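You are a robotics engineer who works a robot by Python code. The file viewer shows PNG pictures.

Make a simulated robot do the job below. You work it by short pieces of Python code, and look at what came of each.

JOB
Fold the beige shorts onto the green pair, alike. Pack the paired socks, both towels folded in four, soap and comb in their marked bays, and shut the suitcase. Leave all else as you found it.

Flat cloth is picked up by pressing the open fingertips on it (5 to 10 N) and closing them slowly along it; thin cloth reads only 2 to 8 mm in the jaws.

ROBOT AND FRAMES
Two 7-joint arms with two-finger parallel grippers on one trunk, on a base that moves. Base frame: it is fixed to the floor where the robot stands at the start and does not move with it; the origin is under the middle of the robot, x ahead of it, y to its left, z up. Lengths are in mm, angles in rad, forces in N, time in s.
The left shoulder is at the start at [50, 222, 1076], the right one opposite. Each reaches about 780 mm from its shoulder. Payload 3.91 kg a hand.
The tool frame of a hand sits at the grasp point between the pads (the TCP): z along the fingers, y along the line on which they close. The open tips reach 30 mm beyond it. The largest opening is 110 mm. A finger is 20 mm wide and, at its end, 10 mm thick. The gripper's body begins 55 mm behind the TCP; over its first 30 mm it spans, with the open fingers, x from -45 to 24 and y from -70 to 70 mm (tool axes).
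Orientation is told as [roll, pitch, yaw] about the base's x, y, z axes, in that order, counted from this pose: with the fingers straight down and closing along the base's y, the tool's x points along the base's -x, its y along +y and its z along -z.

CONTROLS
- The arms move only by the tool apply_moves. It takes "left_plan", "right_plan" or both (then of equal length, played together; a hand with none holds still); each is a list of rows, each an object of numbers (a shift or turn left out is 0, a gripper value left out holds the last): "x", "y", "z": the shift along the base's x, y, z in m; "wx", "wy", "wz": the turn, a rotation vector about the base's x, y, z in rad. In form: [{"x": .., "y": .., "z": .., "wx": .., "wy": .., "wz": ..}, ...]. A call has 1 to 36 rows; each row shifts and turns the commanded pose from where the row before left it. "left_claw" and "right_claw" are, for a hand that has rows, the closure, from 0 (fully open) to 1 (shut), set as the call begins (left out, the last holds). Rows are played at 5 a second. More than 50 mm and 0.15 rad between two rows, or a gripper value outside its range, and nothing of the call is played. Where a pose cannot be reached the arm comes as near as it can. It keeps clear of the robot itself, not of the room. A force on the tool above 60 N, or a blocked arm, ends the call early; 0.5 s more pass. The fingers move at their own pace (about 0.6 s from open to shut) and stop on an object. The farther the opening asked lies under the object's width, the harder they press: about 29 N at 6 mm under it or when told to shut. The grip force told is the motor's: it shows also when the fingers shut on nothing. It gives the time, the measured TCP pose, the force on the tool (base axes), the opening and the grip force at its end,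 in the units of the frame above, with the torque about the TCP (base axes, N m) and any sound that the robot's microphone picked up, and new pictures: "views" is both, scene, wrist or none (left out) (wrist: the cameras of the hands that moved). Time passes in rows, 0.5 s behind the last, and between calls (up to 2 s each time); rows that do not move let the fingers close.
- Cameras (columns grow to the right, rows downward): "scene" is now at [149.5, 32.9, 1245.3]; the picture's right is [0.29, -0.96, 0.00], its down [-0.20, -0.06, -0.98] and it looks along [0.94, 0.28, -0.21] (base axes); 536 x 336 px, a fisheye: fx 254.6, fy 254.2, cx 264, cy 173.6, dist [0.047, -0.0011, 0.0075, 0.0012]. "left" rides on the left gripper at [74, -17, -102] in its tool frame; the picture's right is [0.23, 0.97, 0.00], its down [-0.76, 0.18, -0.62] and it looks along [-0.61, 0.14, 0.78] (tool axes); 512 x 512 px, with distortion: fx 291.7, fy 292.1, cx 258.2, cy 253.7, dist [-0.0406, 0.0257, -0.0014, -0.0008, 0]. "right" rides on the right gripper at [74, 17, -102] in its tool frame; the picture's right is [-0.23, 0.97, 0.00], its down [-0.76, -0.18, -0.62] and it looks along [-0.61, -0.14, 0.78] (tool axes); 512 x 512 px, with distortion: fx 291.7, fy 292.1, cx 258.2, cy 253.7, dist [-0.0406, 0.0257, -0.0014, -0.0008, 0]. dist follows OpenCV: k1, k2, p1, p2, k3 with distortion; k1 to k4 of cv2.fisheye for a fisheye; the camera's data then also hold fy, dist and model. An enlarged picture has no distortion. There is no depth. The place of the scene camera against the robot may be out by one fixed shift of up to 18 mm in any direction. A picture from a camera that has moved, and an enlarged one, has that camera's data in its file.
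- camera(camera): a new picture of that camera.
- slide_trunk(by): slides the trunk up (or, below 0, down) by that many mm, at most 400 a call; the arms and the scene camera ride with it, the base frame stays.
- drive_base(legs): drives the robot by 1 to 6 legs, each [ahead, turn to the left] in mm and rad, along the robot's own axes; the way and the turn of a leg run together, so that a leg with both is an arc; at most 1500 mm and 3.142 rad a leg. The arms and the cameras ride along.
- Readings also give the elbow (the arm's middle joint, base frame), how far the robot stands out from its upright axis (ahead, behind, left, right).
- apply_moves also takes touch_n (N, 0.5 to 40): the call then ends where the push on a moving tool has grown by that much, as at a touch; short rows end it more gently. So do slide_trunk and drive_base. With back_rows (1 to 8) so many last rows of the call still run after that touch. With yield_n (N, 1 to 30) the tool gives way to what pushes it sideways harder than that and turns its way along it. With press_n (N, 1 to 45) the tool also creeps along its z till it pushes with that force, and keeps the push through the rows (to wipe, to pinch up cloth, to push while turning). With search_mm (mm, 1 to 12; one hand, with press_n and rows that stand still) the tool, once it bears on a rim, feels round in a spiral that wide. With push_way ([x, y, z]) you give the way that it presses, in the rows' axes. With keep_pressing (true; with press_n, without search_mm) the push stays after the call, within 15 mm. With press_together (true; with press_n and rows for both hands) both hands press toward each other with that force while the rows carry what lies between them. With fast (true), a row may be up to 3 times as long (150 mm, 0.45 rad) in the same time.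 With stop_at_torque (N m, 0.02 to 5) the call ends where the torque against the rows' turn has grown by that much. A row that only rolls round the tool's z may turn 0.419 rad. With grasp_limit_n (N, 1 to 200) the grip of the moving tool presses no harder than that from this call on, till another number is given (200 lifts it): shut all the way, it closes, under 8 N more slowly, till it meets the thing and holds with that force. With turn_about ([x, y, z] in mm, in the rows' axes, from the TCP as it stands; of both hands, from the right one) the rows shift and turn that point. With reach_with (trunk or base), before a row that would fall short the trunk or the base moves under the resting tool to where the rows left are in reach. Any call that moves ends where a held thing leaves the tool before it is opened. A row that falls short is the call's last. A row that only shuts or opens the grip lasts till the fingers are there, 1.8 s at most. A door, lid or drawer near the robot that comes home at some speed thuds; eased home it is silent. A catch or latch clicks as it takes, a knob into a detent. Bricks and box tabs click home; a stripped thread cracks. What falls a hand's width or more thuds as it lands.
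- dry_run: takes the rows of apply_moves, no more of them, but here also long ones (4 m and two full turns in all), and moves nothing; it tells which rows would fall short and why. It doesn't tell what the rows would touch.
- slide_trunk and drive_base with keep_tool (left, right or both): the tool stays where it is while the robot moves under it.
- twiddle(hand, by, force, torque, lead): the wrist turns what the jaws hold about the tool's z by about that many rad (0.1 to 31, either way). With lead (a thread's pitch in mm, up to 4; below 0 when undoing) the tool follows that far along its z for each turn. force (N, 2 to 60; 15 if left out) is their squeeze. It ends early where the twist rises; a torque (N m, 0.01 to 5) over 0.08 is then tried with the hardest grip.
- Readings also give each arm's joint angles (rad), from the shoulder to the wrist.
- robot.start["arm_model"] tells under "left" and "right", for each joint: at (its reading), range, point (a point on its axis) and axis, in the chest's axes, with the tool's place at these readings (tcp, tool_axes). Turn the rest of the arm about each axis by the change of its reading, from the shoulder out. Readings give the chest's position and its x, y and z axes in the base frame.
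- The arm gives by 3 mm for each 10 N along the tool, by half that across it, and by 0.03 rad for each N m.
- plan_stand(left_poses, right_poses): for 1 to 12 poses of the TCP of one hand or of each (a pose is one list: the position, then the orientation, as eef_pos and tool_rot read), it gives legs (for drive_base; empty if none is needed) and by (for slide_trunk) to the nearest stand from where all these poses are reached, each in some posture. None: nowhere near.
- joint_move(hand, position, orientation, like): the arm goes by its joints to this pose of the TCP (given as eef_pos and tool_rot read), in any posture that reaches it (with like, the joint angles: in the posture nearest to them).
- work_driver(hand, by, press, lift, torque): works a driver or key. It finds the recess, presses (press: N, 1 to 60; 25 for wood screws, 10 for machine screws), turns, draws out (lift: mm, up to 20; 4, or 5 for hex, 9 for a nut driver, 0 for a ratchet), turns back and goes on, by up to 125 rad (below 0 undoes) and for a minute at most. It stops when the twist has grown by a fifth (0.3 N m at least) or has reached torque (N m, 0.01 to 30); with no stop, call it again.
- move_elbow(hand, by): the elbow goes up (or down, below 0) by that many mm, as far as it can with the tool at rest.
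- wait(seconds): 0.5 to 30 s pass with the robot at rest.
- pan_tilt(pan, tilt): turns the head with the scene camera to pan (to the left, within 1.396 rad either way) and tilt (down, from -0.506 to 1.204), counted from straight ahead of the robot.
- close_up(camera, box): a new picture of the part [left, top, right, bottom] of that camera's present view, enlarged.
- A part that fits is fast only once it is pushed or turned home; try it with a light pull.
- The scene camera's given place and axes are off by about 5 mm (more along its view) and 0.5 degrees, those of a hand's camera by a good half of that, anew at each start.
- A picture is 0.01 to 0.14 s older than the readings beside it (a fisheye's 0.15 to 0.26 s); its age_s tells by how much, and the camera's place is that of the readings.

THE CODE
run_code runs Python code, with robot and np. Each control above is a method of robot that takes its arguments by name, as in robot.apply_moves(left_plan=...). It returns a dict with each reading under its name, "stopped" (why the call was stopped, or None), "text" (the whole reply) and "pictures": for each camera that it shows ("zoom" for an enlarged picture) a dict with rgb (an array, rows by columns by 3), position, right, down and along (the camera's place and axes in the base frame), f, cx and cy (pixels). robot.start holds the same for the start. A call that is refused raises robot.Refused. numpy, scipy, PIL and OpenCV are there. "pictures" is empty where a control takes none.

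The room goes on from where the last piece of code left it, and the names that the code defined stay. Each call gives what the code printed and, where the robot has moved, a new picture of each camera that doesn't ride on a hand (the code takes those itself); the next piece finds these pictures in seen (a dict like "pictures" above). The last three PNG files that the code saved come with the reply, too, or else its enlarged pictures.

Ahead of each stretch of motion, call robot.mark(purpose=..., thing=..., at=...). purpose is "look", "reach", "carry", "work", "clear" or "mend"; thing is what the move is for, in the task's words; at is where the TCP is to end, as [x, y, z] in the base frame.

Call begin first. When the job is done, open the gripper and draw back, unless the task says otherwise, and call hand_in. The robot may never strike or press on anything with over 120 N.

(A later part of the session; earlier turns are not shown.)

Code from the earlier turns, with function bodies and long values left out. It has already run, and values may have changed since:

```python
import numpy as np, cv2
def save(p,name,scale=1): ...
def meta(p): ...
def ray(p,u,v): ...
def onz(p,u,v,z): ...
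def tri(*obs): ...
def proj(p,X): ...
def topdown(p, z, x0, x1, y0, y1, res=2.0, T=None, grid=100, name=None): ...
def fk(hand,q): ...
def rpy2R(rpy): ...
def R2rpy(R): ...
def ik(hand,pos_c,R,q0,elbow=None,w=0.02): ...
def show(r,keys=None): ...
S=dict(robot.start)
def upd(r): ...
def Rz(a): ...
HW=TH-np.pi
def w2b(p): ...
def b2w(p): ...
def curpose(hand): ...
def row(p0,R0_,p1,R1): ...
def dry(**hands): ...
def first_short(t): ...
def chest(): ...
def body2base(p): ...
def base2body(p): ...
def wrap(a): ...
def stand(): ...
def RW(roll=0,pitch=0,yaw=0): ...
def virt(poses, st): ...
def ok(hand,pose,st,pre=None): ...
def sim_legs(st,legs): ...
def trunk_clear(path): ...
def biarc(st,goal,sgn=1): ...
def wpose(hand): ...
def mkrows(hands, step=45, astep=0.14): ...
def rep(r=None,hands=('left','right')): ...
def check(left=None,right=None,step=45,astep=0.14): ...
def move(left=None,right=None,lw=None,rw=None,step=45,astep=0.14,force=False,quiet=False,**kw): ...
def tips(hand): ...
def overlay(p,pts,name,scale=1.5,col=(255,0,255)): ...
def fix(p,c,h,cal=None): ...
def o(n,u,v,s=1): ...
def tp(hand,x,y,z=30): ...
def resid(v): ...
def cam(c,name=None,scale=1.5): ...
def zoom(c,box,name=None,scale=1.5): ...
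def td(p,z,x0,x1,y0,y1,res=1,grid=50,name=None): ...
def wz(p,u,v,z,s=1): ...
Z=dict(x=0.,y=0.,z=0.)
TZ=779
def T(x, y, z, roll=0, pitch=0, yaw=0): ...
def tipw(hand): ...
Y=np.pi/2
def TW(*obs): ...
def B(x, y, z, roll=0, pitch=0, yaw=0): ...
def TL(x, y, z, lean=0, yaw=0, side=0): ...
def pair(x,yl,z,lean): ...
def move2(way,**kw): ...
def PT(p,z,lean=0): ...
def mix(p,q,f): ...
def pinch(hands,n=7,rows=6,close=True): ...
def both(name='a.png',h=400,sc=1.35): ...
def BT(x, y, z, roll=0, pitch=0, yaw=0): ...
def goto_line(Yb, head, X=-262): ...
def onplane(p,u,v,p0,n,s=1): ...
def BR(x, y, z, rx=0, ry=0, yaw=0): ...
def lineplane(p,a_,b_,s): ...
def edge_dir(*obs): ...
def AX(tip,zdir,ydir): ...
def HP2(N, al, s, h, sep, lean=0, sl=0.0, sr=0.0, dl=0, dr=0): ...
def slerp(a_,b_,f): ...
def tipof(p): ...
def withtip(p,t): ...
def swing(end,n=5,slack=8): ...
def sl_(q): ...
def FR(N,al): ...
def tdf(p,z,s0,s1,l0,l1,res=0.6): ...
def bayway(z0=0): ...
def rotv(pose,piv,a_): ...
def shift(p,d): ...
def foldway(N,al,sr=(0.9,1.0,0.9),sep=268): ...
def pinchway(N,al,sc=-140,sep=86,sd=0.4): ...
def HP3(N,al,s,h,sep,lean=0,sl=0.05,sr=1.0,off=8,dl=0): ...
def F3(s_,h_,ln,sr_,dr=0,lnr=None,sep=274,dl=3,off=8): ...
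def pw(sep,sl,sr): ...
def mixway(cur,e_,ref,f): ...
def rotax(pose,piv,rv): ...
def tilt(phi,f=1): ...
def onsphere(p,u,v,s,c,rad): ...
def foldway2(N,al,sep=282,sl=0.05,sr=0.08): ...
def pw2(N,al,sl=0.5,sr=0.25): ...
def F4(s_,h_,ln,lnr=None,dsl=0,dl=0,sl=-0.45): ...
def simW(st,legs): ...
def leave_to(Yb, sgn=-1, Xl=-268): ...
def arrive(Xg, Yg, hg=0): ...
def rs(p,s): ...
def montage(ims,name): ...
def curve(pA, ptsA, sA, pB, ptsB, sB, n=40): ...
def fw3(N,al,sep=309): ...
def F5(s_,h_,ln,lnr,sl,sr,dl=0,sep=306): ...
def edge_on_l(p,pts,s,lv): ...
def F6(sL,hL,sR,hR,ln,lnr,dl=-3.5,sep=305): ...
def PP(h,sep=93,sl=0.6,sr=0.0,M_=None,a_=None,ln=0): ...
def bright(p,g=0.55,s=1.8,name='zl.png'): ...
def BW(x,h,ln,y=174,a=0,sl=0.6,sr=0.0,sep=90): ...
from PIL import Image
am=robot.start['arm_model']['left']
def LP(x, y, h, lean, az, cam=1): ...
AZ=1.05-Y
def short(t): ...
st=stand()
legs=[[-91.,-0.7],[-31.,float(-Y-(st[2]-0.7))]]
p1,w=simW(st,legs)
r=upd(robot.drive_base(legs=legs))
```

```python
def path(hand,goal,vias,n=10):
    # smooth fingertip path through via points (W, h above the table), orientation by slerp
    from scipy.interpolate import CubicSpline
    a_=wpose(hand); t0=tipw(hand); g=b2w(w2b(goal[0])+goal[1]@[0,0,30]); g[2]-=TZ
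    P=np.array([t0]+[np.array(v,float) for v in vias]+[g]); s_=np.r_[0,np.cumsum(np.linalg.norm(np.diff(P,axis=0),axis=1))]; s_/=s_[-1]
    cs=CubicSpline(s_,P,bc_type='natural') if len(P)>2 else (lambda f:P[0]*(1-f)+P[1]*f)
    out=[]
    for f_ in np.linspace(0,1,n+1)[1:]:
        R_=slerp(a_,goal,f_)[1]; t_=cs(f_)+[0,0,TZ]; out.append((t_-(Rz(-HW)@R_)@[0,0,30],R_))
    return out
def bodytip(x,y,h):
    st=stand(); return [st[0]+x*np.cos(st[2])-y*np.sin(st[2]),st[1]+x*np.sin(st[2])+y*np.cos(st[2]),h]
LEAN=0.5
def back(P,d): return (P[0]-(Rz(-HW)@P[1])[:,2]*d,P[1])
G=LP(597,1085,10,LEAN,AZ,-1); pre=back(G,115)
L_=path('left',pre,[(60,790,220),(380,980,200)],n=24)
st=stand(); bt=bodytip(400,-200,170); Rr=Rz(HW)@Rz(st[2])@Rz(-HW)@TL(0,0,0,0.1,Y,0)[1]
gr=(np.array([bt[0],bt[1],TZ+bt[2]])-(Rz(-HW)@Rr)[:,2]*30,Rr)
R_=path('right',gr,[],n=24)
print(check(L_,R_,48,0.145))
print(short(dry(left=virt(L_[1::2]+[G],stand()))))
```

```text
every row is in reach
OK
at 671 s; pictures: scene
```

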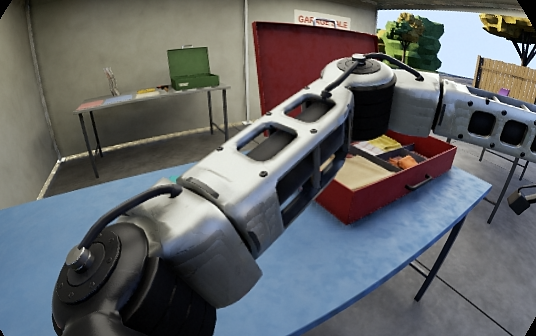

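```python
robot.mark(purpose='reach',thing='soap',at=w2b(G[0]).tolist())
r=move(L_,R_,lw=110,step=48,astep=0.145)
pl=cam('left','l.png',1.7)
for h in (32,): Image.fromarray(td(pl,TZ+h,510,690,990,1170,res=0.3,grid=20)).save('m.png')
```

```text
> left joints allow a turn about the tool's z of: [3.142, -3.142]
  > right joints allow a turn about the tool's z of: [3.491, -2.443]
left W [ 536.4 1120.3  916.2] rpy [-0.   -0.5  -0.51] F [-2.2 -0.2 -1.6] w 110.0 g 0.0 elb [ 235. 1306.  965.] q [ 2.34  2.11 -1.61  1.28  0.92 -1.54  0.1 ]
right W [-460.7  875.3  978.7] rpy [-0.1   0.   -0.02] F [ 1.4 -1.7 -1.1] w 24.2 g 0.1 elb [-703. 1047. 1145.] q [ 2.03  0.91 -1.74  2.02  1.82 -1.58 -0.48]
stand [-253.144 1267.527   -1.59  1060.3  ]
at 676 s; pictures: scene, l.png, m.png
```

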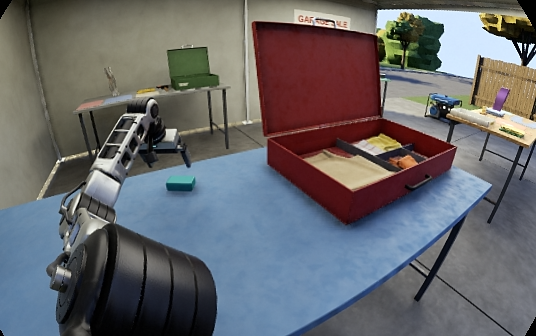

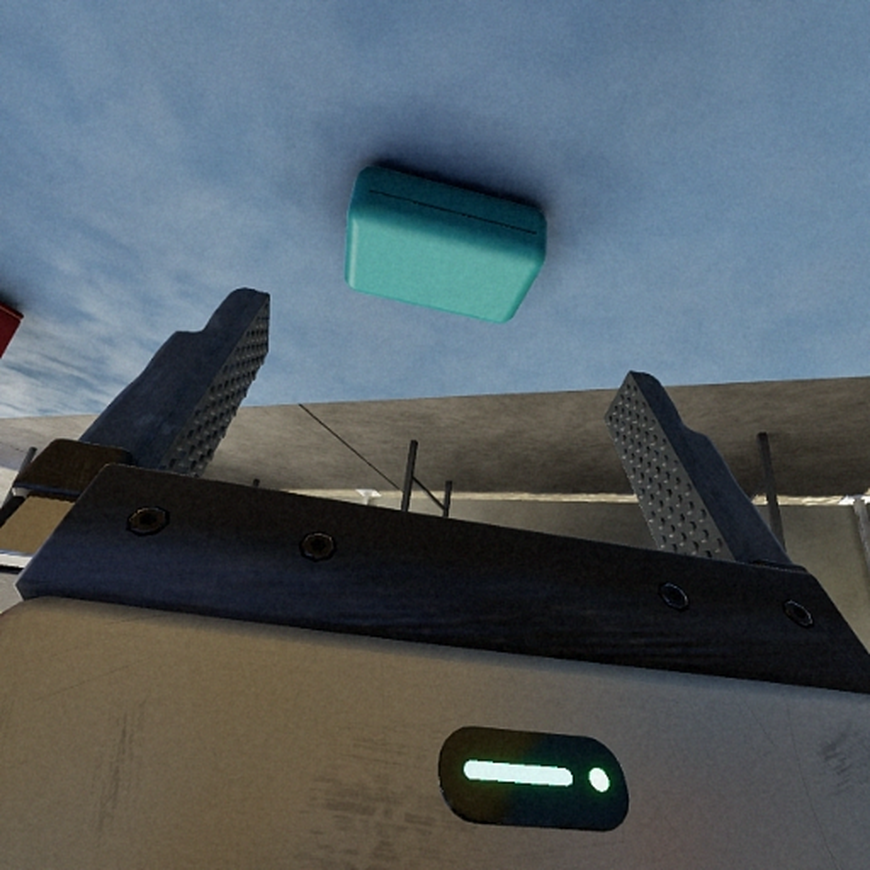

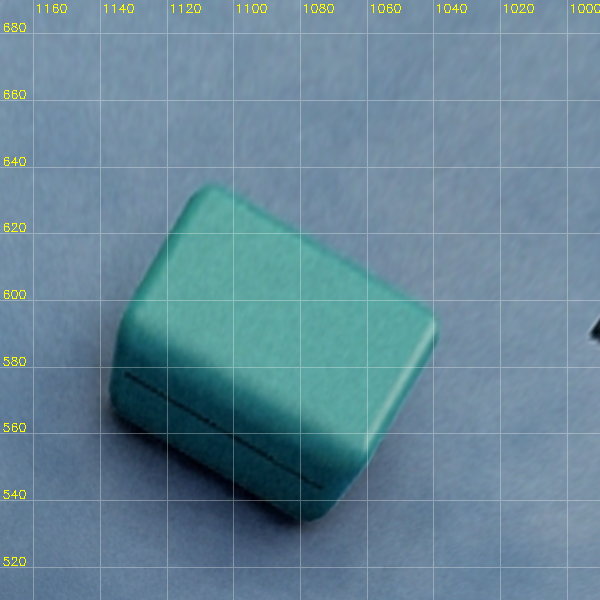

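```python
print([wz(pl,*uv,TZ+3,1.7).tolist() for uv in [(372,166),(540,205)]])
AZ=1.03-Y; u=np.array([np.cos(AZ),np.sin(AZ)])
c_=np.array([594,1085.])+4*u
G=LP(c_[0],c_[1],9,LEAN,AZ,-1)
robot.mark(purpose='reach',thing='soap',at=w2b(G[0]).tolist())
r=move([back(G,45),back(G,12),G],step=[36,17,12])
r=upd(robot.apply_moves(left_plan=[Z]*3,left_claw=0.4,grasp_limit_n=25)); rep(r,('left',))
pl2=cam('left','l.png',1.5)
```

```text
[[553.6, 1064.6, 782.0], [589.8, 1131.9, 782.0]]
  > left joints allow a turn about the tool's z of: [2.967, -3.142]
left W [ 585.7 1090.8  814.5] rpy [ 0.   -0.5  -0.54] F [-4.6  0.3 -0.9] w 110.0 g 0.1 elb [ 246. 1262.  965.] q [ 2.55  2.01 -2.03  0.85  1.01 -1.16 -0.04]
stand [-253.046 1267.507   -1.59  1060.8  ]
  > left joints allow a turn about the tool's z of: [2.967, -3.142]
left W [ 585.7 1090.7  814.6] rpy [ 0.   -0.5  -0.54] F [-4.5  0.7 -0.6] w 89.9 g 23.4 elb [ 246. 1262.  966.] q [ 2.55  2.   -2.03  0.85  1.01 -1.16 -0.04]
stand [-253.144 1267.527   -1.59  1060.8  ]
at 679 s; pictures: scene, l.png
```

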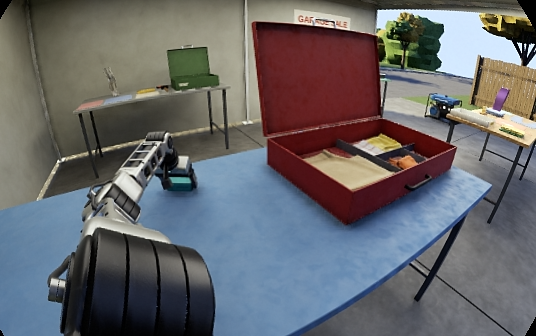

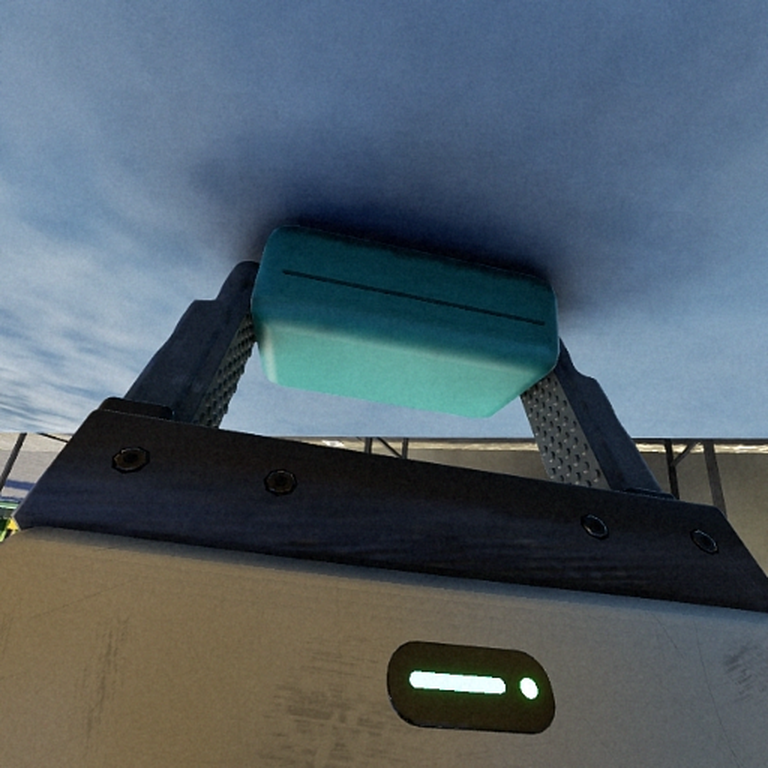

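```python
bt=bodytip(300,575,200)
C=LP(bt[0],bt[1],200,LEAN,-Y+(stand()[2]+Y),-1)
L_=path('left',C,[(585,1085,70),(500,1045,170)],n=12)
robot.mark(purpose='carry',thing='soap',at=w2b(LP(322,104,18,LEAN,-Y,-1)[0]).tolist())
r=move(L_,step=48)
print(tipw('left'))
pz=zoom('scene',[300,100,480,240],'z.png',1.6)
```

```text
> left joints allow a turn about the tool's z of: [2.793, -3.142]
left W [ 315.8  970.5 1004.8] rpy [-0.   -0.5  -1.59] F [ 0.1 -1.1 -2.5] w 89.9 g 23.4 elb [ 251. 1281.  997.] q [ 2.28  1.97 -1.6   1.79  1.53 -1.74 -0.18]
stand [-253.046 1267.507   -1.59  1060.4  ]
[315.5 956.2 199.4]
at 682 s; pictures: scene, z.png
```

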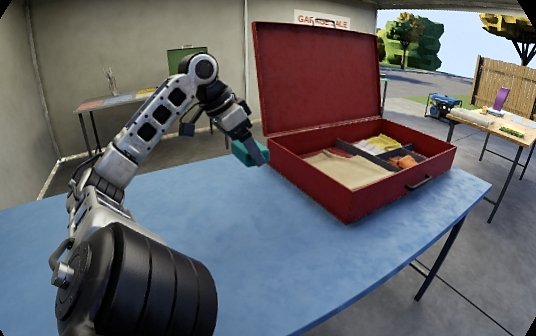

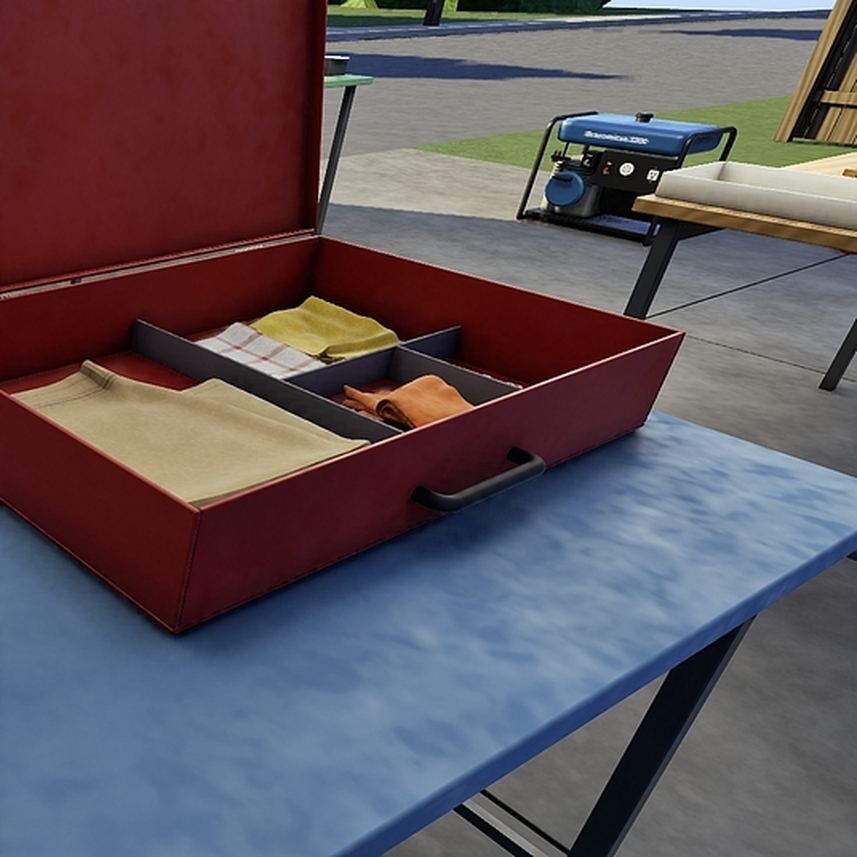

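```python
r=upd(robot.move_elbow(hand='left',by=110)); rep(r,('left',))
assert b2w(S['left_elbow'])[2]>1050
r=upd(robot.drive_base(legs=[[838.,0.]])); rep(r,('left',))
print(tipw('left'))
pl=cam('left','l.png',1.7); p=cam('scene','s.png',2)
```

```text
left W [ 315.6  970.4 1005.1] rpy [-0.  -0.5 -1.6] F [-0.1 -0.8 -1.8] w 89.9 g 23.4 elb [ 240. 1329. 1101.] q [ 1.32  2.07 -1.08  1.79  1.87 -1.33 -0.24]
stand [-253.144 1267.527   -1.59  1060.3  ]
left W [ 298.5  123.6 1005.8] rpy [-0.  -0.5 -1.6] F [-0.2 -0.1 -2.3] w 89.9 g 22.9 elb [ 224.  482. 1101.] q [ 1.32  2.07 -1.08  1.78  1.87 -1.33 -0.24]
stand [-269.845  421.886   -1.592 1060.3  ]
[298.  109.3 200.4]
at 688 s; pictures: scene, l.png, s.png
```

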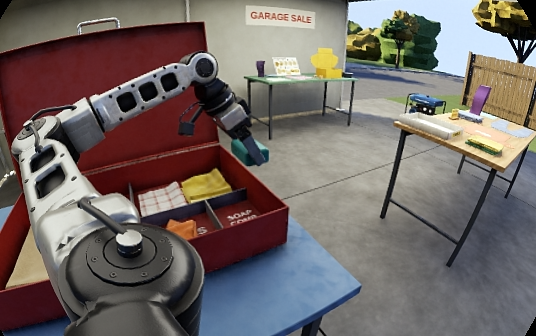

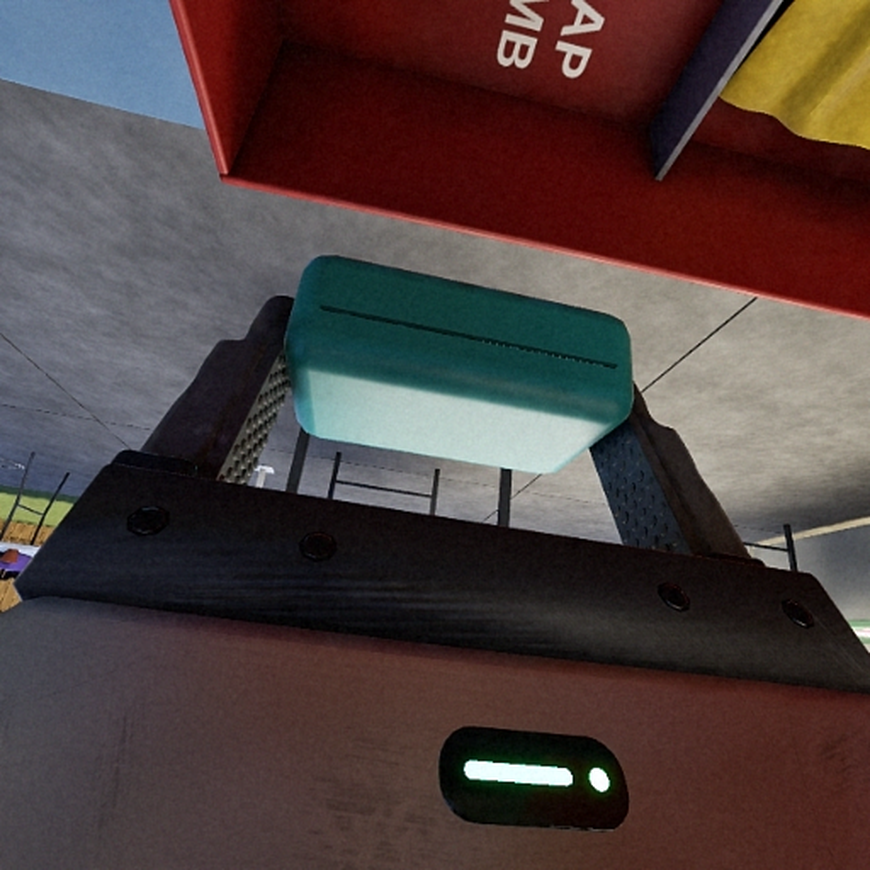

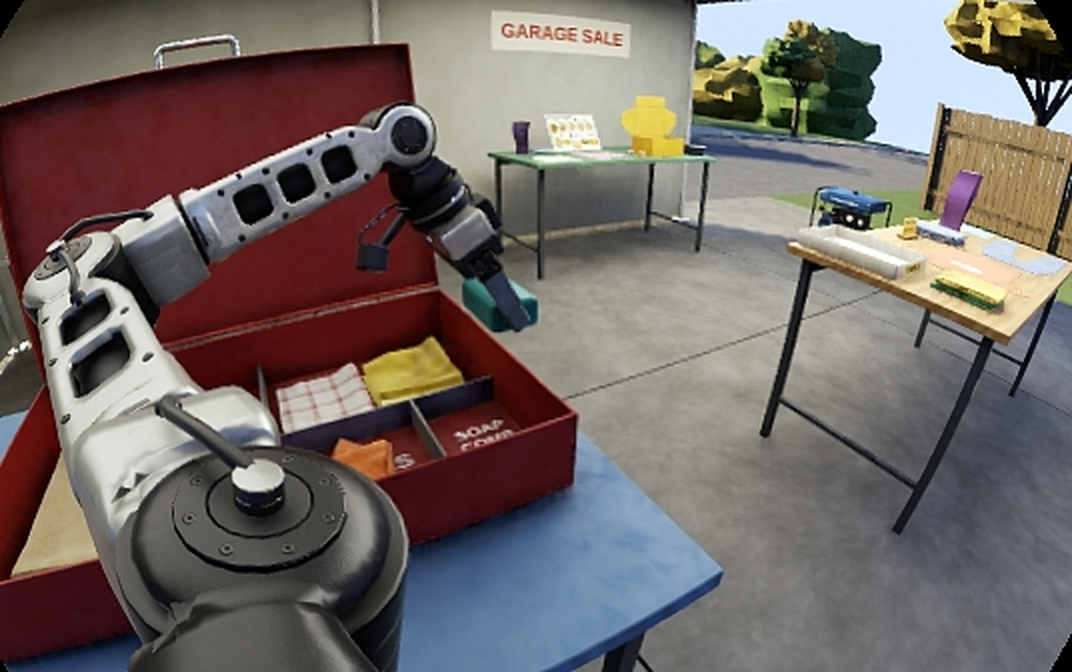

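```python
print('wall top inner',[wz(pl,*uv,889.5,1.7).tolist() for uv in [(231,175),(550,240),(868,307),(186,0)]])
print('floor',[wz(pl,*uv,788,1.7).tolist() for uv in [(285,40),(470,84),(652,124),(715,8)]])
print('divider top',[wz(pl,*uv,831,1.7).tolist() for uv in [(657,178),(772,3)]])
t=tipw('left'); zb=TZ+t[2]-9
for H in (33,36):
    print(H,'far top',[wz(pl,*uv,zb+H-1,1.7).tolist() for uv in [(310,436),(552,472)]])
print('near bottom',[wz(pl,*uv,zb+2,1.7).tolist() for uv in [(335,257),(600,311)]], t)
ph=zoom('scene',[60,5,140,45],'z.png',1.6)
zs_=zoom('scene',[215,115,285,185],'z2.png',1.2)
```

```text
wall top inner [[199.6, 79.0, 889.5], [337.4, 81.4, 889.5], [495.7, 84.5, 889.5], [199.4, 140.6, 889.5]]
floor [[197.7, 75.3, 788.0], [293.6, 76.6, 788.0], [394.5, 80.1, 788.0], [392.2, 133.2, 788.0]]
divider top [[393.6, 80.8, 831.0], [392.8, 155.3, 831.0]]
33 far top [[257.4, 91.0, 1002.4], [335.1, 94.5, 1002.4]]
36 far top [[258.5, 98.9, 1005.4], [332.2, 102.3, 1005.4]]
near bottom [[260.3, 138.8, 972.4], [330.4, 139.1, 972.4]] [298.  109.3 200.4]
at 688 s; pictures: z.png, z2.png
```

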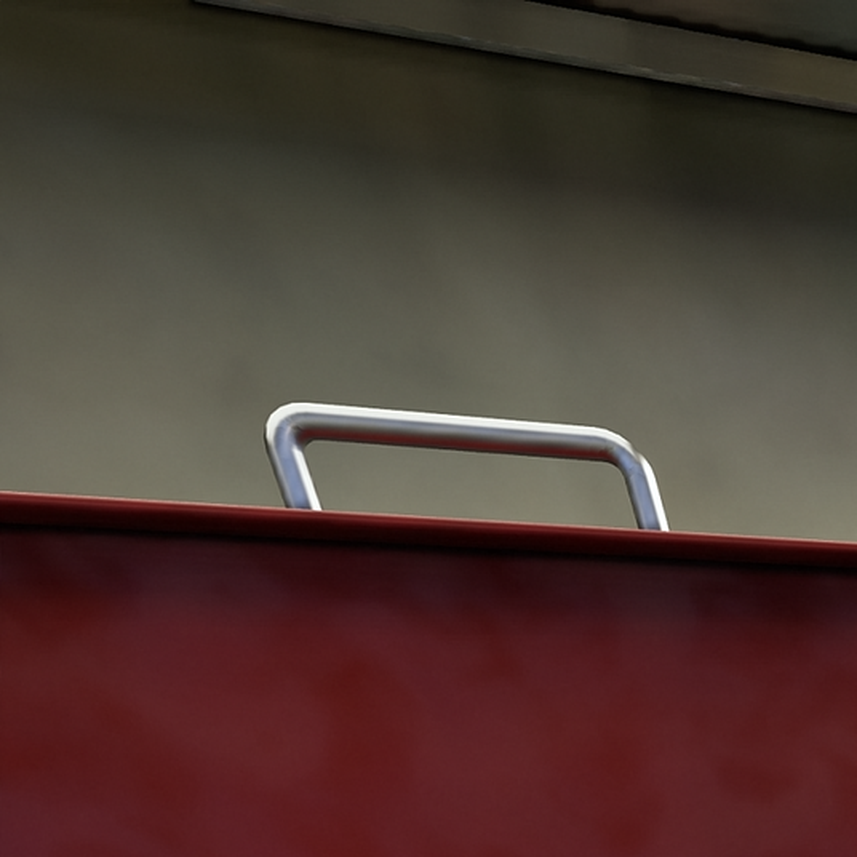

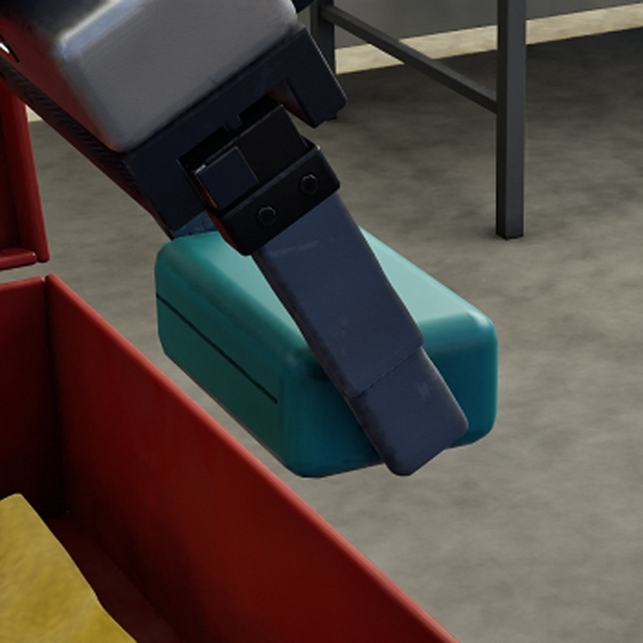

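```python
A_=-Y+0.015
PL=LP(322,110,18,LEAN,A_,-1)
robot.mark(purpose='carry',thing='soap',at=w2b(PL[0]).tolist())
r=move([LP(317,119,135,LEAN,A_,-1),LP(322,115,70,LEAN,A_,-1),LP(322,111,36,LEAN,A_,-1)],step=[36,33,18])
assert not r['stopped'] and b2w(S['left_elbow'])[2]>1000
r=move([LP(322,110,16,LEAN,A_,-1)],step=4,touch_n=6)
print(tipw('left'))
pl=cam('left','l.png',1.5)
```

```text
> left joints allow a turn about the tool's z of: [2.618, -4.014]
left W [321.9 124.9 840.9] rpy [ 0.01 -0.5  -1.56] F [-0.6 -0.5 -1.4] w 89.9 g 23.6 elb [ 227.  477. 1090.] q [ 1.31  2.05 -1.62  1.77  1.8  -0.8  -0.34]
stand [-269.944  421.396   -1.592 1060.3  ]
  > left joints allow a turn about the tool's z of: [2.618, -4.014]
left W [321.3 123.8 823. ] rpy [-0.   -0.5  -1.56] F [ 0.3 -0.9  0.4] w 89.9 g 23.7 elb [ 230.  471. 1087.] q [ 1.32  2.03 -1.68  1.75  1.81 -0.74 -0.36]
stand [-270.042  421.416   -1.592 1060.4  ]
[321.4 109.3  17.7]
at 691 s; pictures: scene, l.png
```

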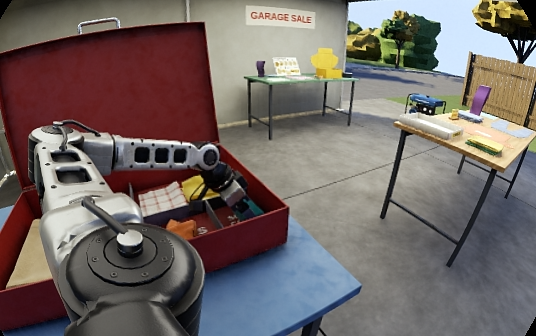

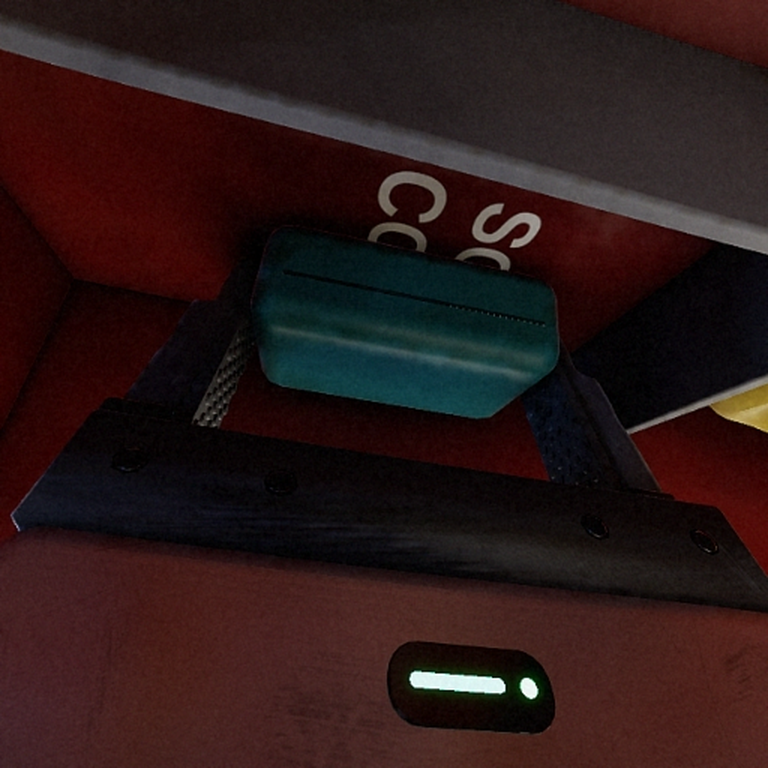

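```python
print('other table legs',[wz(p,*uv,0,2).tolist() for uv in [(766,436),(896,532),(1012,396)]], 'corners',[wz(p,*uv,780,2).tolist() for uv in [(789,242),(1008,333)]])
bt=bodytip(330,300,210); st=stand()
Rr=Rz(HW)@Rz(st[2])@Rz(-HW)@TL(0,0,0,0.3,-0.6,0)[1]
gl=(np.array([bt[0],bt[1],TZ+bt[2]])-(Rz(-HW)@Rr)[:,2]*30,Rr)
robot.mark(purpose='clear',thing='soap',at=w2b(gl[0]).tolist())
r=upd(robot.apply_moves(left_plan=[Z],left_claw=1-99/110)); rep(r,('left',))
r=move([LP(322,122,62,LEAN,A_,-1),LP(315,130,150,LEAN,A_,-1)],step=[24,45])
pl=cam('left','l.png',1.5)
L_=path('left',gl,[(250,130,200)],n=9)
r=move(L_,step=48,lw=40)
p=cam('scene','s.png',2); pb=zoom('scene',[190,160,300,260],'z.png',1.4)
```

```text
other table legs [[690.4, -1225.1, 0.0], [53.0, -1207.4, 0.0], [37.8, -2808.9, 0.0]] corners [[770.2, -1190.1, 780.0], [5.7, -1179.1, 780.0]]
  > left joints allow a turn about the tool's z of: [2.618, -4.014]
left W [321.4 124.6 821.7] rpy [-0.   -0.5  -1.55] F [ 0.4  0.  -1.8] w 98.9 g 0.2 elb [ 229.  471. 1088.] q [ 1.31  2.03 -1.68  1.76  1.8  -0.73 -0.35]
stand [-269.944  421.396   -1.592 1060.3  ]
  > left joints allow a turn about the tool's z of: [2.618, -3.84]
left W [314.8 144.4 955.6] rpy [-0.   -0.5  -1.56] F [-1.2 -1.4  0.2] w 98.9 g 0.1 elb [ 212.  506. 1102.] q [ 1.32  2.16 -1.26  1.82  1.88 -1.15 -0.31]
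stand [-269.866  421.278   -1.592 1059.4  ]
  > left joints allow a turn about the tool's z of: [3.316, -2.618]
left W [  22.8   93.6 1017.6] rpy [ 0.17 -0.24 -2.21] F [ 2.7 -0.1 -1.3] w 39.7 g 0.1 elb [ 235.  274. 1047.] q [ 1.22  1.31 -0.57  2.33  1.72 -1.94  0.36]
stand [-269.885  421.69    -1.592 1060.3  ]
at 695 s; pictures: scene, l.png, s.png, z.png
```

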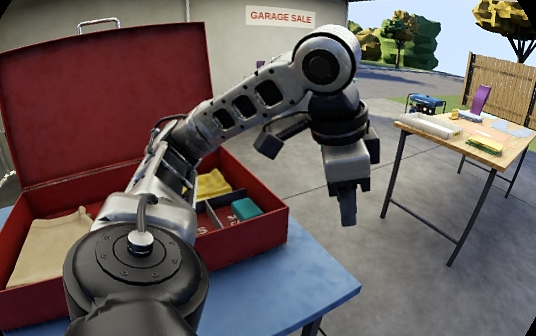

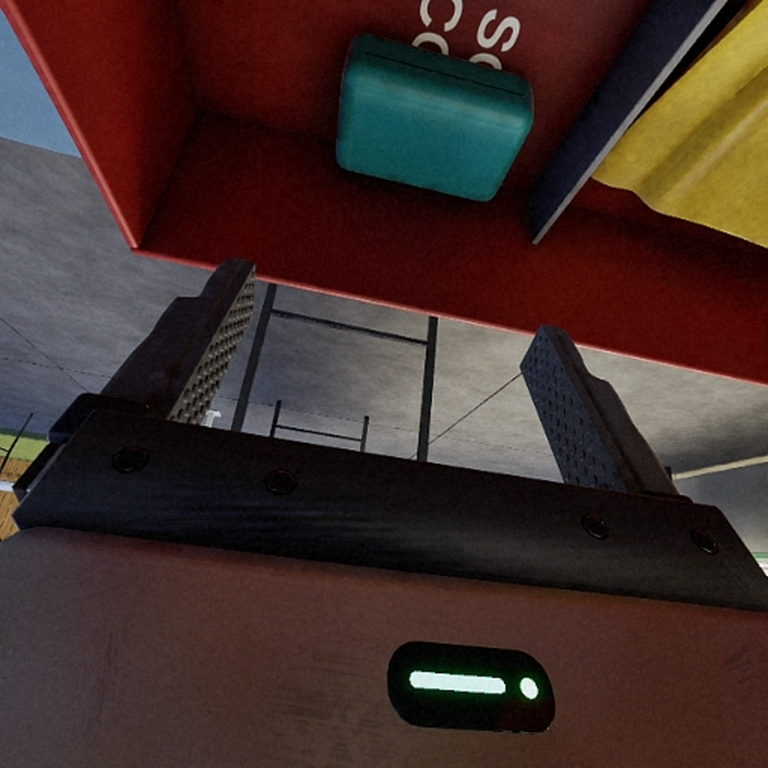

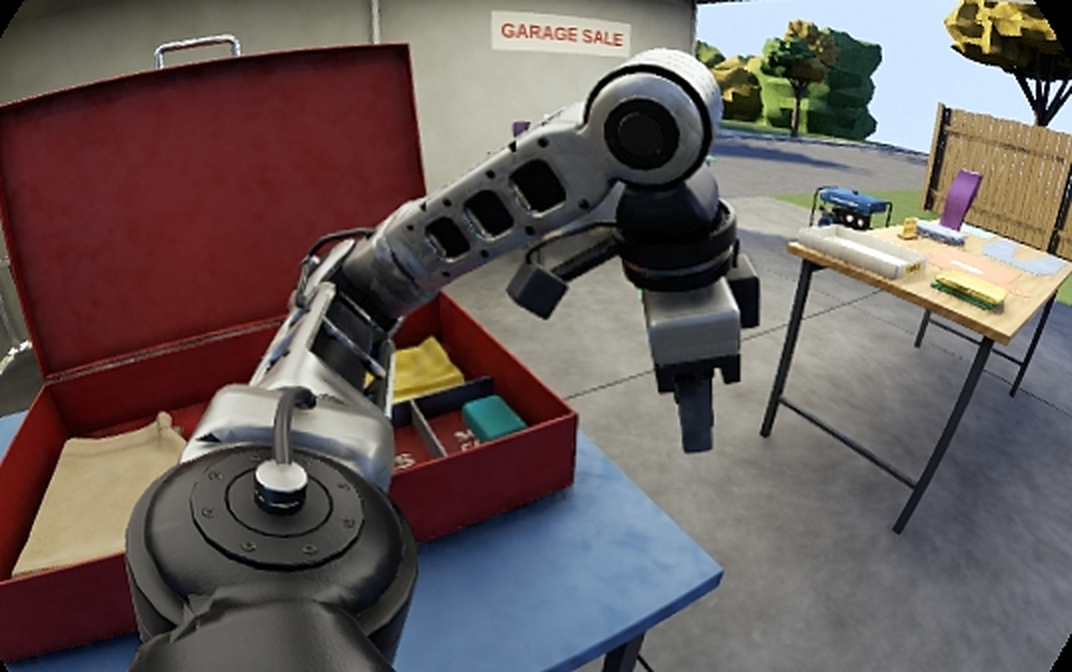

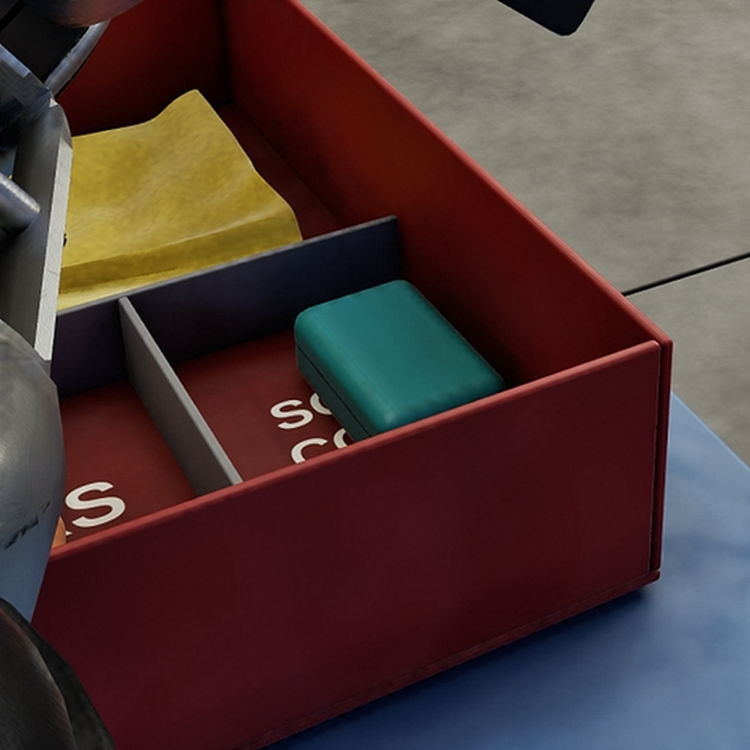

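```python
pk=zoom('scene',[170,5,250,85],'z1.png',1.3); ph2=zoom('scene',[60,0,140,60],'z.png',1.3)
def onY(p,u,v,s,Yv):
    o_,d_=ray(p,(u+.5)/s-.5,(v+.5)/s-.5); o_=b2w(o_); d_=d_@Rz(HW); return np.round(o_+d_*(Yv-o_[1])/d_[1],1)
print('lid corner',onY(p,410,44,2,84),'hinge end',onY(p,439,288,2,82))
print('left hinge',wz(p,44,378,890,2),'right',wz(p,440,291,890,2))
```

```text
lid corner [ 661.6   84.  1296.8] hinge end [587.4  82.  900.8]
left hinge [624.9 756.5 890. ] right [599.9  76.6 890. ]
at 695 s; pictures: z1.png, z.png
```

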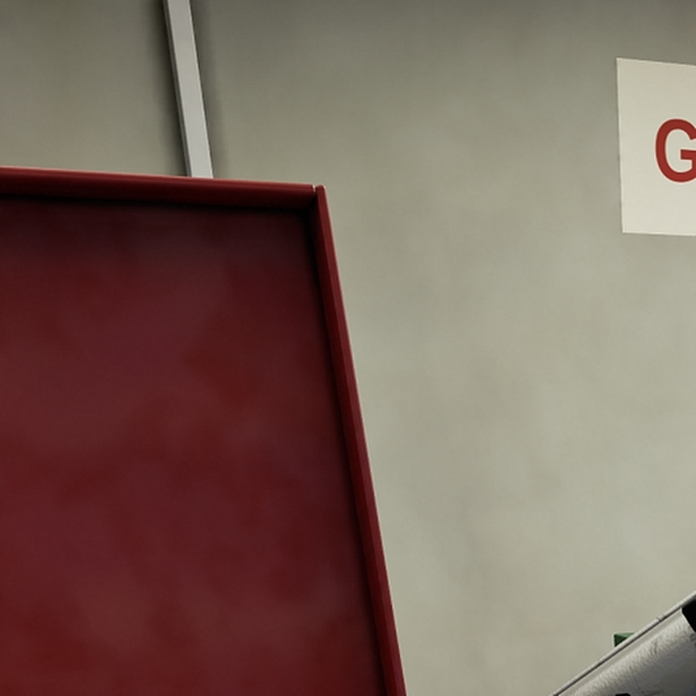

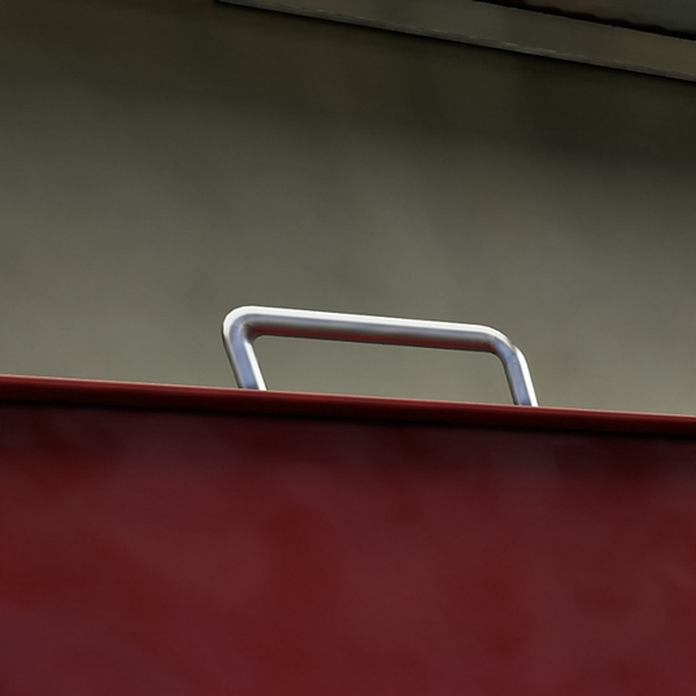

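```python
def lid_dist(P,ang):
    # distance of points P (W) from the lid slab; ang: lean from upright (+ = back)
    e=np.array([np.sin(ang),0,np.cos(ang)]); n=np.array([np.cos(ang),0,-np.sin(ang)]); d=P-np.array([606,0,892.])
    r_=d@e; m_=d@n; y_=P[:,1]
    return np.sqrt(np.maximum(0,np.maximum(-r_,r_-416))**2+np.maximum(0,np.maximum(-m_,m_-24))**2+np.maximum(0,np.maximum(74-y_,y_-756))**2)
def shoulder(hand,st):
    s_=222 if hand=='left' else -222
    return np.array([st[0]+50*np.cos(st[2])-s_*np.sin(st[2]),st[1]+50*np.sin(st[2])+s_*np.cos(st[2]),st[3]])
def elbow(hand,st,Wr,sw):
    Sh=shoulder(hand,st); d=Wr-Sh; D=np.linalg.norm(d)
    if D>575 or D<230: return None
    d/=D; a_=(298**2-289**2+D*D)/(2*D); rr_=np.sqrt(298**2-a_*a_)
    o_=np.cross([0,0,1],d); o_/=np.linalg.norm(o_); up=np.cross(d,o_)
    if hand=='right': o_=-o_
    return Sh+a_*d+rr_*(np.cos(sw)*o_+np.sin(sw)*up)
def clear(hand,st,Wr,ang,sws=(0,0.35,0.7)):
    out=[]
    for sw in sws:
        E=elbow(hand,st,Wr,sw)
        if E is None: return None
        f_=np.linspace(0,1,12)[:,None]; Sh=shoulder(hand,st)
        out.append(int(min((lid_dist(E*(1-f_)+Wr*f_,ang)-np.linspace(58,42,12)).min(),(lid_dist(E*(1-f_)+Sh*f_,ang)-58).min())))
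    return out
Wp=np.array([728,285,1000.]); Wq=np.array([262,168,1010.]); Wq2=np.array([320,168,1000.])
for hd in (1.3,Y,1.85):
  for Xb in (250,300,350,400,450,500):
    print(round(hd,2),Xb,'pick',clear('right',(Xb,-280,hd,1060),Wp,0.26),'place',clear('right',(Xb,-280,hd,1060),Wq,0.17),clear('right',(Xb,-280,hd,1200),Wq,0.17),'lean',clear('right',(Xb,-280,hd,1060),Wq2,0.17),clear('right',(Xb,-280,hd,1200),Wq2,0.17))
```

```text
1.3 250 pick None place [88, 104, 136] [131, 143, 169] lean [52, 65, 98] [89, 99, 125]
1.3 300 pick None place [89, 103, 130] [139, 149, 168] lean [42, 56, 86] [85, 94, 118]
1.3 350 pick None place [102, 112, 131] None lean [42, 54, 80] [93, 101, 118]
1.3 400 pick None place None None lean [53, 62, 82] None
1.3 450 pick None place None None lean None None
1.3 500 pick None place None None lean None None
1.57 250 pick None place [42, 65, 107] [75, 101, 142] lean [-1, 20, 64] [32, 53, 96]
1.57 300 pick [-4, -13, -30] place [39, 61, 98] [74, 97, 132] lean [-12, 10, 53] [23, 46, 87]
1.57 350 pick [24, 18, -2] place [41, 59, 90] [79, 98, 124] lean [-17, 5, 43] [21, 43, 79]
1.57 400 pick [24, 24, 23] place [48, 61, 85] [99, 108, 123] lean [-16, 3, 36] [26, 44, 72]
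1.57 450 pick [24, 24, 24] place [75, 81, 93] None lean [-7, 6, 33] [47, 57, 74]
1.57 500 pick [24, 24, 24] place None None lean [20, 28, 43] None
1.85 250 pick [-18, -29, -50] place [26, 55, 103] [55, 90, 141] lean [-24, 5, 57] [5, 39, 92]
1.85 300 pick [17, 5, -21] place [24, 51, 92] [53, 86, 127] lean [-30, 0, 48] [0, 35, 86]
1.85 350 pick [24, 24, 7] place [24, 44, 77] [52, 77, 109] lean [-32, -4, 39] [-2, 31, 74]
1.85 400 pick [24, 24, 24] place [16, 33, 60] [47, 66, 91] lean [-33, -10, 23] [-2, 23, 57]
1.85 450 pick [24, 24, 24] place [11, 26, 48] [49, 61, 79] lean [-39, -21, 9] [-5, 13, 42]
1.85 500 pick [24, 24, 24] place [20, 29, 45] None lean [-38, -26, 0] [-2, 11, 32]
at 695 s; pictures: none, as the robot has not moved
```

```python
st=stand()
bt=bodytip(290,-410,170); Rr=Rz(HW)@Rz(st[2])@Rz(-HW)@TL(0,0,0,0.15,-0.17,0)[1]
gr=(np.array([bt[0],bt[1],TZ+bt[2]])-(Rz(-HW)@Rr)[:,2]*30,Rr)
R_=path('right',gr,[],n=13); print(check(None,R_,48,0.145))
legs=[[250.,-0.23],[330.,float(-Y-(st[2]-0.23))],[float(305*Y),float(Y)]]
p1,_=simW(st,legs); legs.append([float(205-p1[0]),0.]); print(legs,p1,simW(st,legs))
robot.mark(purpose='reach',thing='comb',at=w2b([705,300,TZ+32]).tolist())
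r=move(right=R_,rw=62,step=48,astep=0.145)
r=upd(robot.drive_base(legs=legs)); rep(r)
p=cam('scene','s.png',2); pr=cam('right','r.png',1.3); pl=cam('left','l.png',1.3)
```

```text
every row is in reach
[[250.0, -0.23], [330.0, 0.2512036732051035], [479.0928796724435, 1.5707963267948966], [244.909, 0.0]] [ -39.909 -457.071    0.   ] (array([ 205.   , -457.071,    0.   ]), 355)
  > right joints allow a turn about the tool's z of: [2.269, -3.665]
right W [-686.   145.   978.7] rpy [ 0.02 -0.15 -1.76] F [-0.8 -2.  -6.7] w 62.3 g 0.0 elb [-789.  410. 1037.] q [ 2.2   1.76 -1.7   2.21  1.7  -1.89  0.65]
stand [-269.964  421.298   -1.592 1059.9  ]
  > cut short: leg 3
left W [ 532.2 -149.4 1017.1] rpy [ 0.17 -0.24 -0.61] F [ 1.7  3.7 -0.6] w 39.7 g 0.1 elb [ 341.   55. 1047.] q [ 1.22  1.32 -0.56  2.33  1.72 -1.94  0.36]
right W [ 507.  -859.7  977.7] rpy [ 0.02 -0.15 -0.16] F [ 3.1 -2.8 -6. ] w 62.3 g 0.0 elb [ 245. -972. 1037.] q [ 2.19  1.76 -1.7   2.21  1.7  -1.89  0.65]
stand [ 2.15511e+02 -4.54491e+02  1.60000e-02  1.05990e+03]
at 707 s; pictures: scene, s.png, r.png, l.png
```

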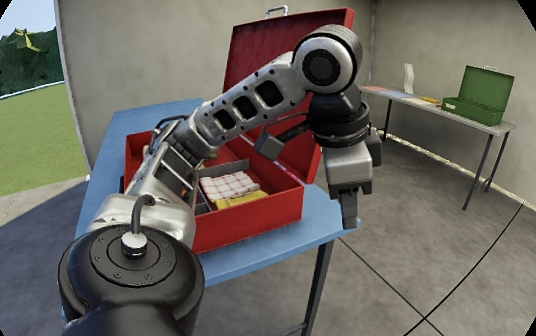

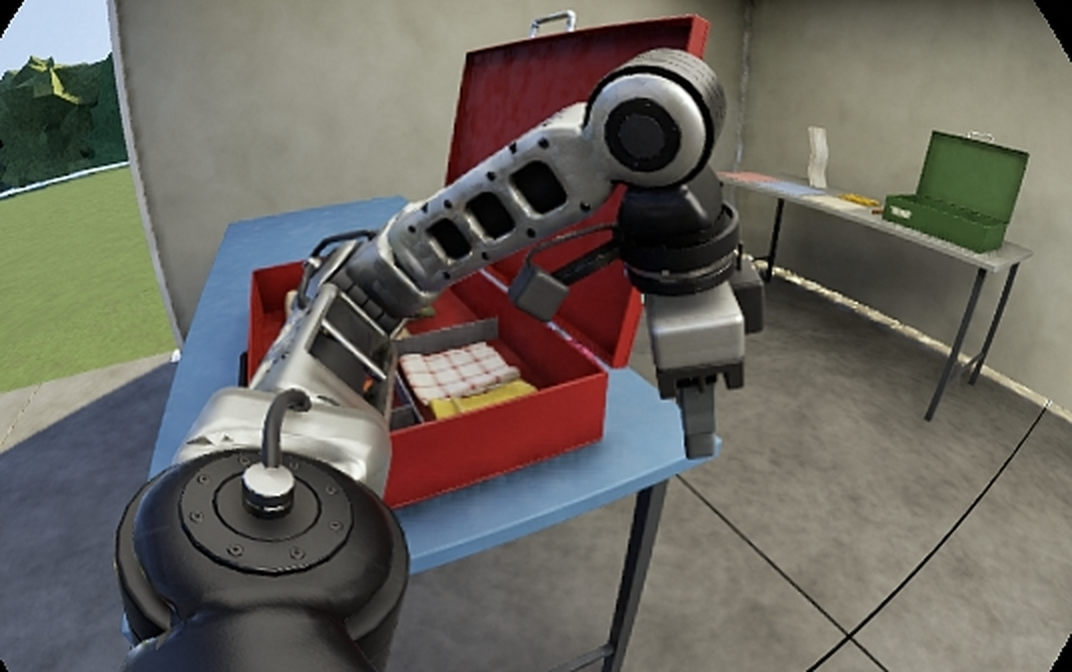

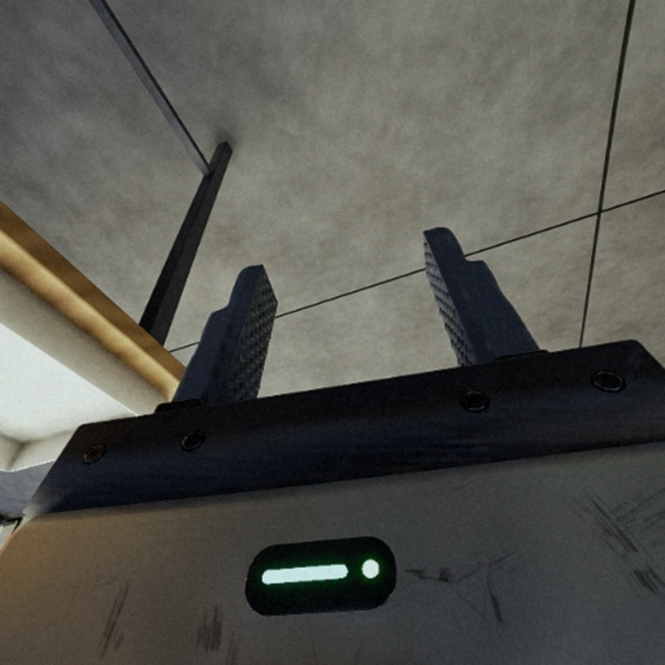

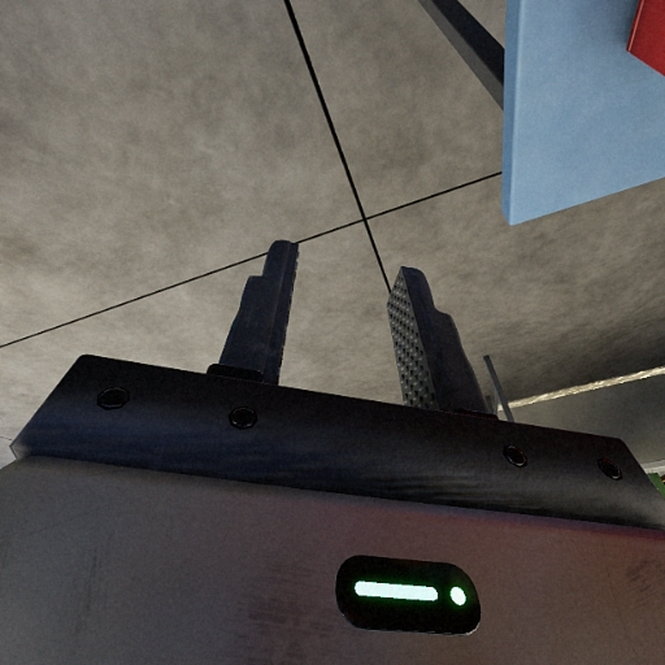

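```python
print(r['text']); print(r['stopped'])
print('table corner',wz(pl,511,224,TZ,1.3),wz(pl,521,0,TZ,1.3),'suitcase corner foot',wz(p,603,439,TZ,2),'top',wz(p,607,374,889.5,2))
print('leg',onY(p,655,490,2,35),onY(p,620,670,2,35),onY(p,600,655,2,50))
ph3=zoom('scene',[250,0,310,40],'z.png',1.4); pk2=zoom('scene',[320,0,380,40],'z1.png',1.3); pn=zoom('scene',[280,160,340,210],'z2.png',1.3)
```

```text
time_s: 707.2
left_eef_pos: [668.5, 955.5, 1017.1]
left_tool_rot: [0.168, -0.244, 2.735]
left_ft_force: [-0.9, -4.0, -0.6]
left_wrist_torque: [0.48, 0.3, -0.15]
left_width: 39.7
left_grasp_force: 0.1
left_joint angles: [1.22, 1.319, -0.565, 2.328, 1.721, -1.943, 0.358]
left_elbow: [896.0, 793.0, 1047.0]
right_eef_pos: [552.5, 1656.8, 977.7]
right_tool_rot: [0.023, -0.146, -3.098]
right_ft_force: [-3.6, 2.1, -6.0]
right_wrist_torque: [-0.31, -0.24, 0.15]
right_width: 62.3
right_grasp_force: 0.0
right_joint angles: [2.192, 1.758, -1.7, 2.211, 1.703, -1.888, 0.651]
right_elbow: [787.0, 1819.0, 1037.0]
trunk travel left (down, up): [-302.0, 181.0]
robot x, y, heading: [921.3, 1318.0, -2.924]
stands out: [360.0, 290.0, 580.0, 580.0]
chest position: [918.5, 1317.3, 1059.9]
chest axes: [[-0.977, -0.2133, -0.0017], [0.2133, -0.977, 0.0], [-0.0017, -0.0004, 1.0]]
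head pan, tilt: [1.101, 0.499]
cut short: leg 3
None
table corner [759.7  -3.2 779. ] [556.7  -2.  779. ] suitcase corner foot [636.3  82.  779. ] top [626.3  73.1 889.5]
leg [705.2  35.  690.4] [728.1  35.   96.4] [672.5  50.  199. ]
at 707 s; pictures: z.png, z1.png, z2.png
```

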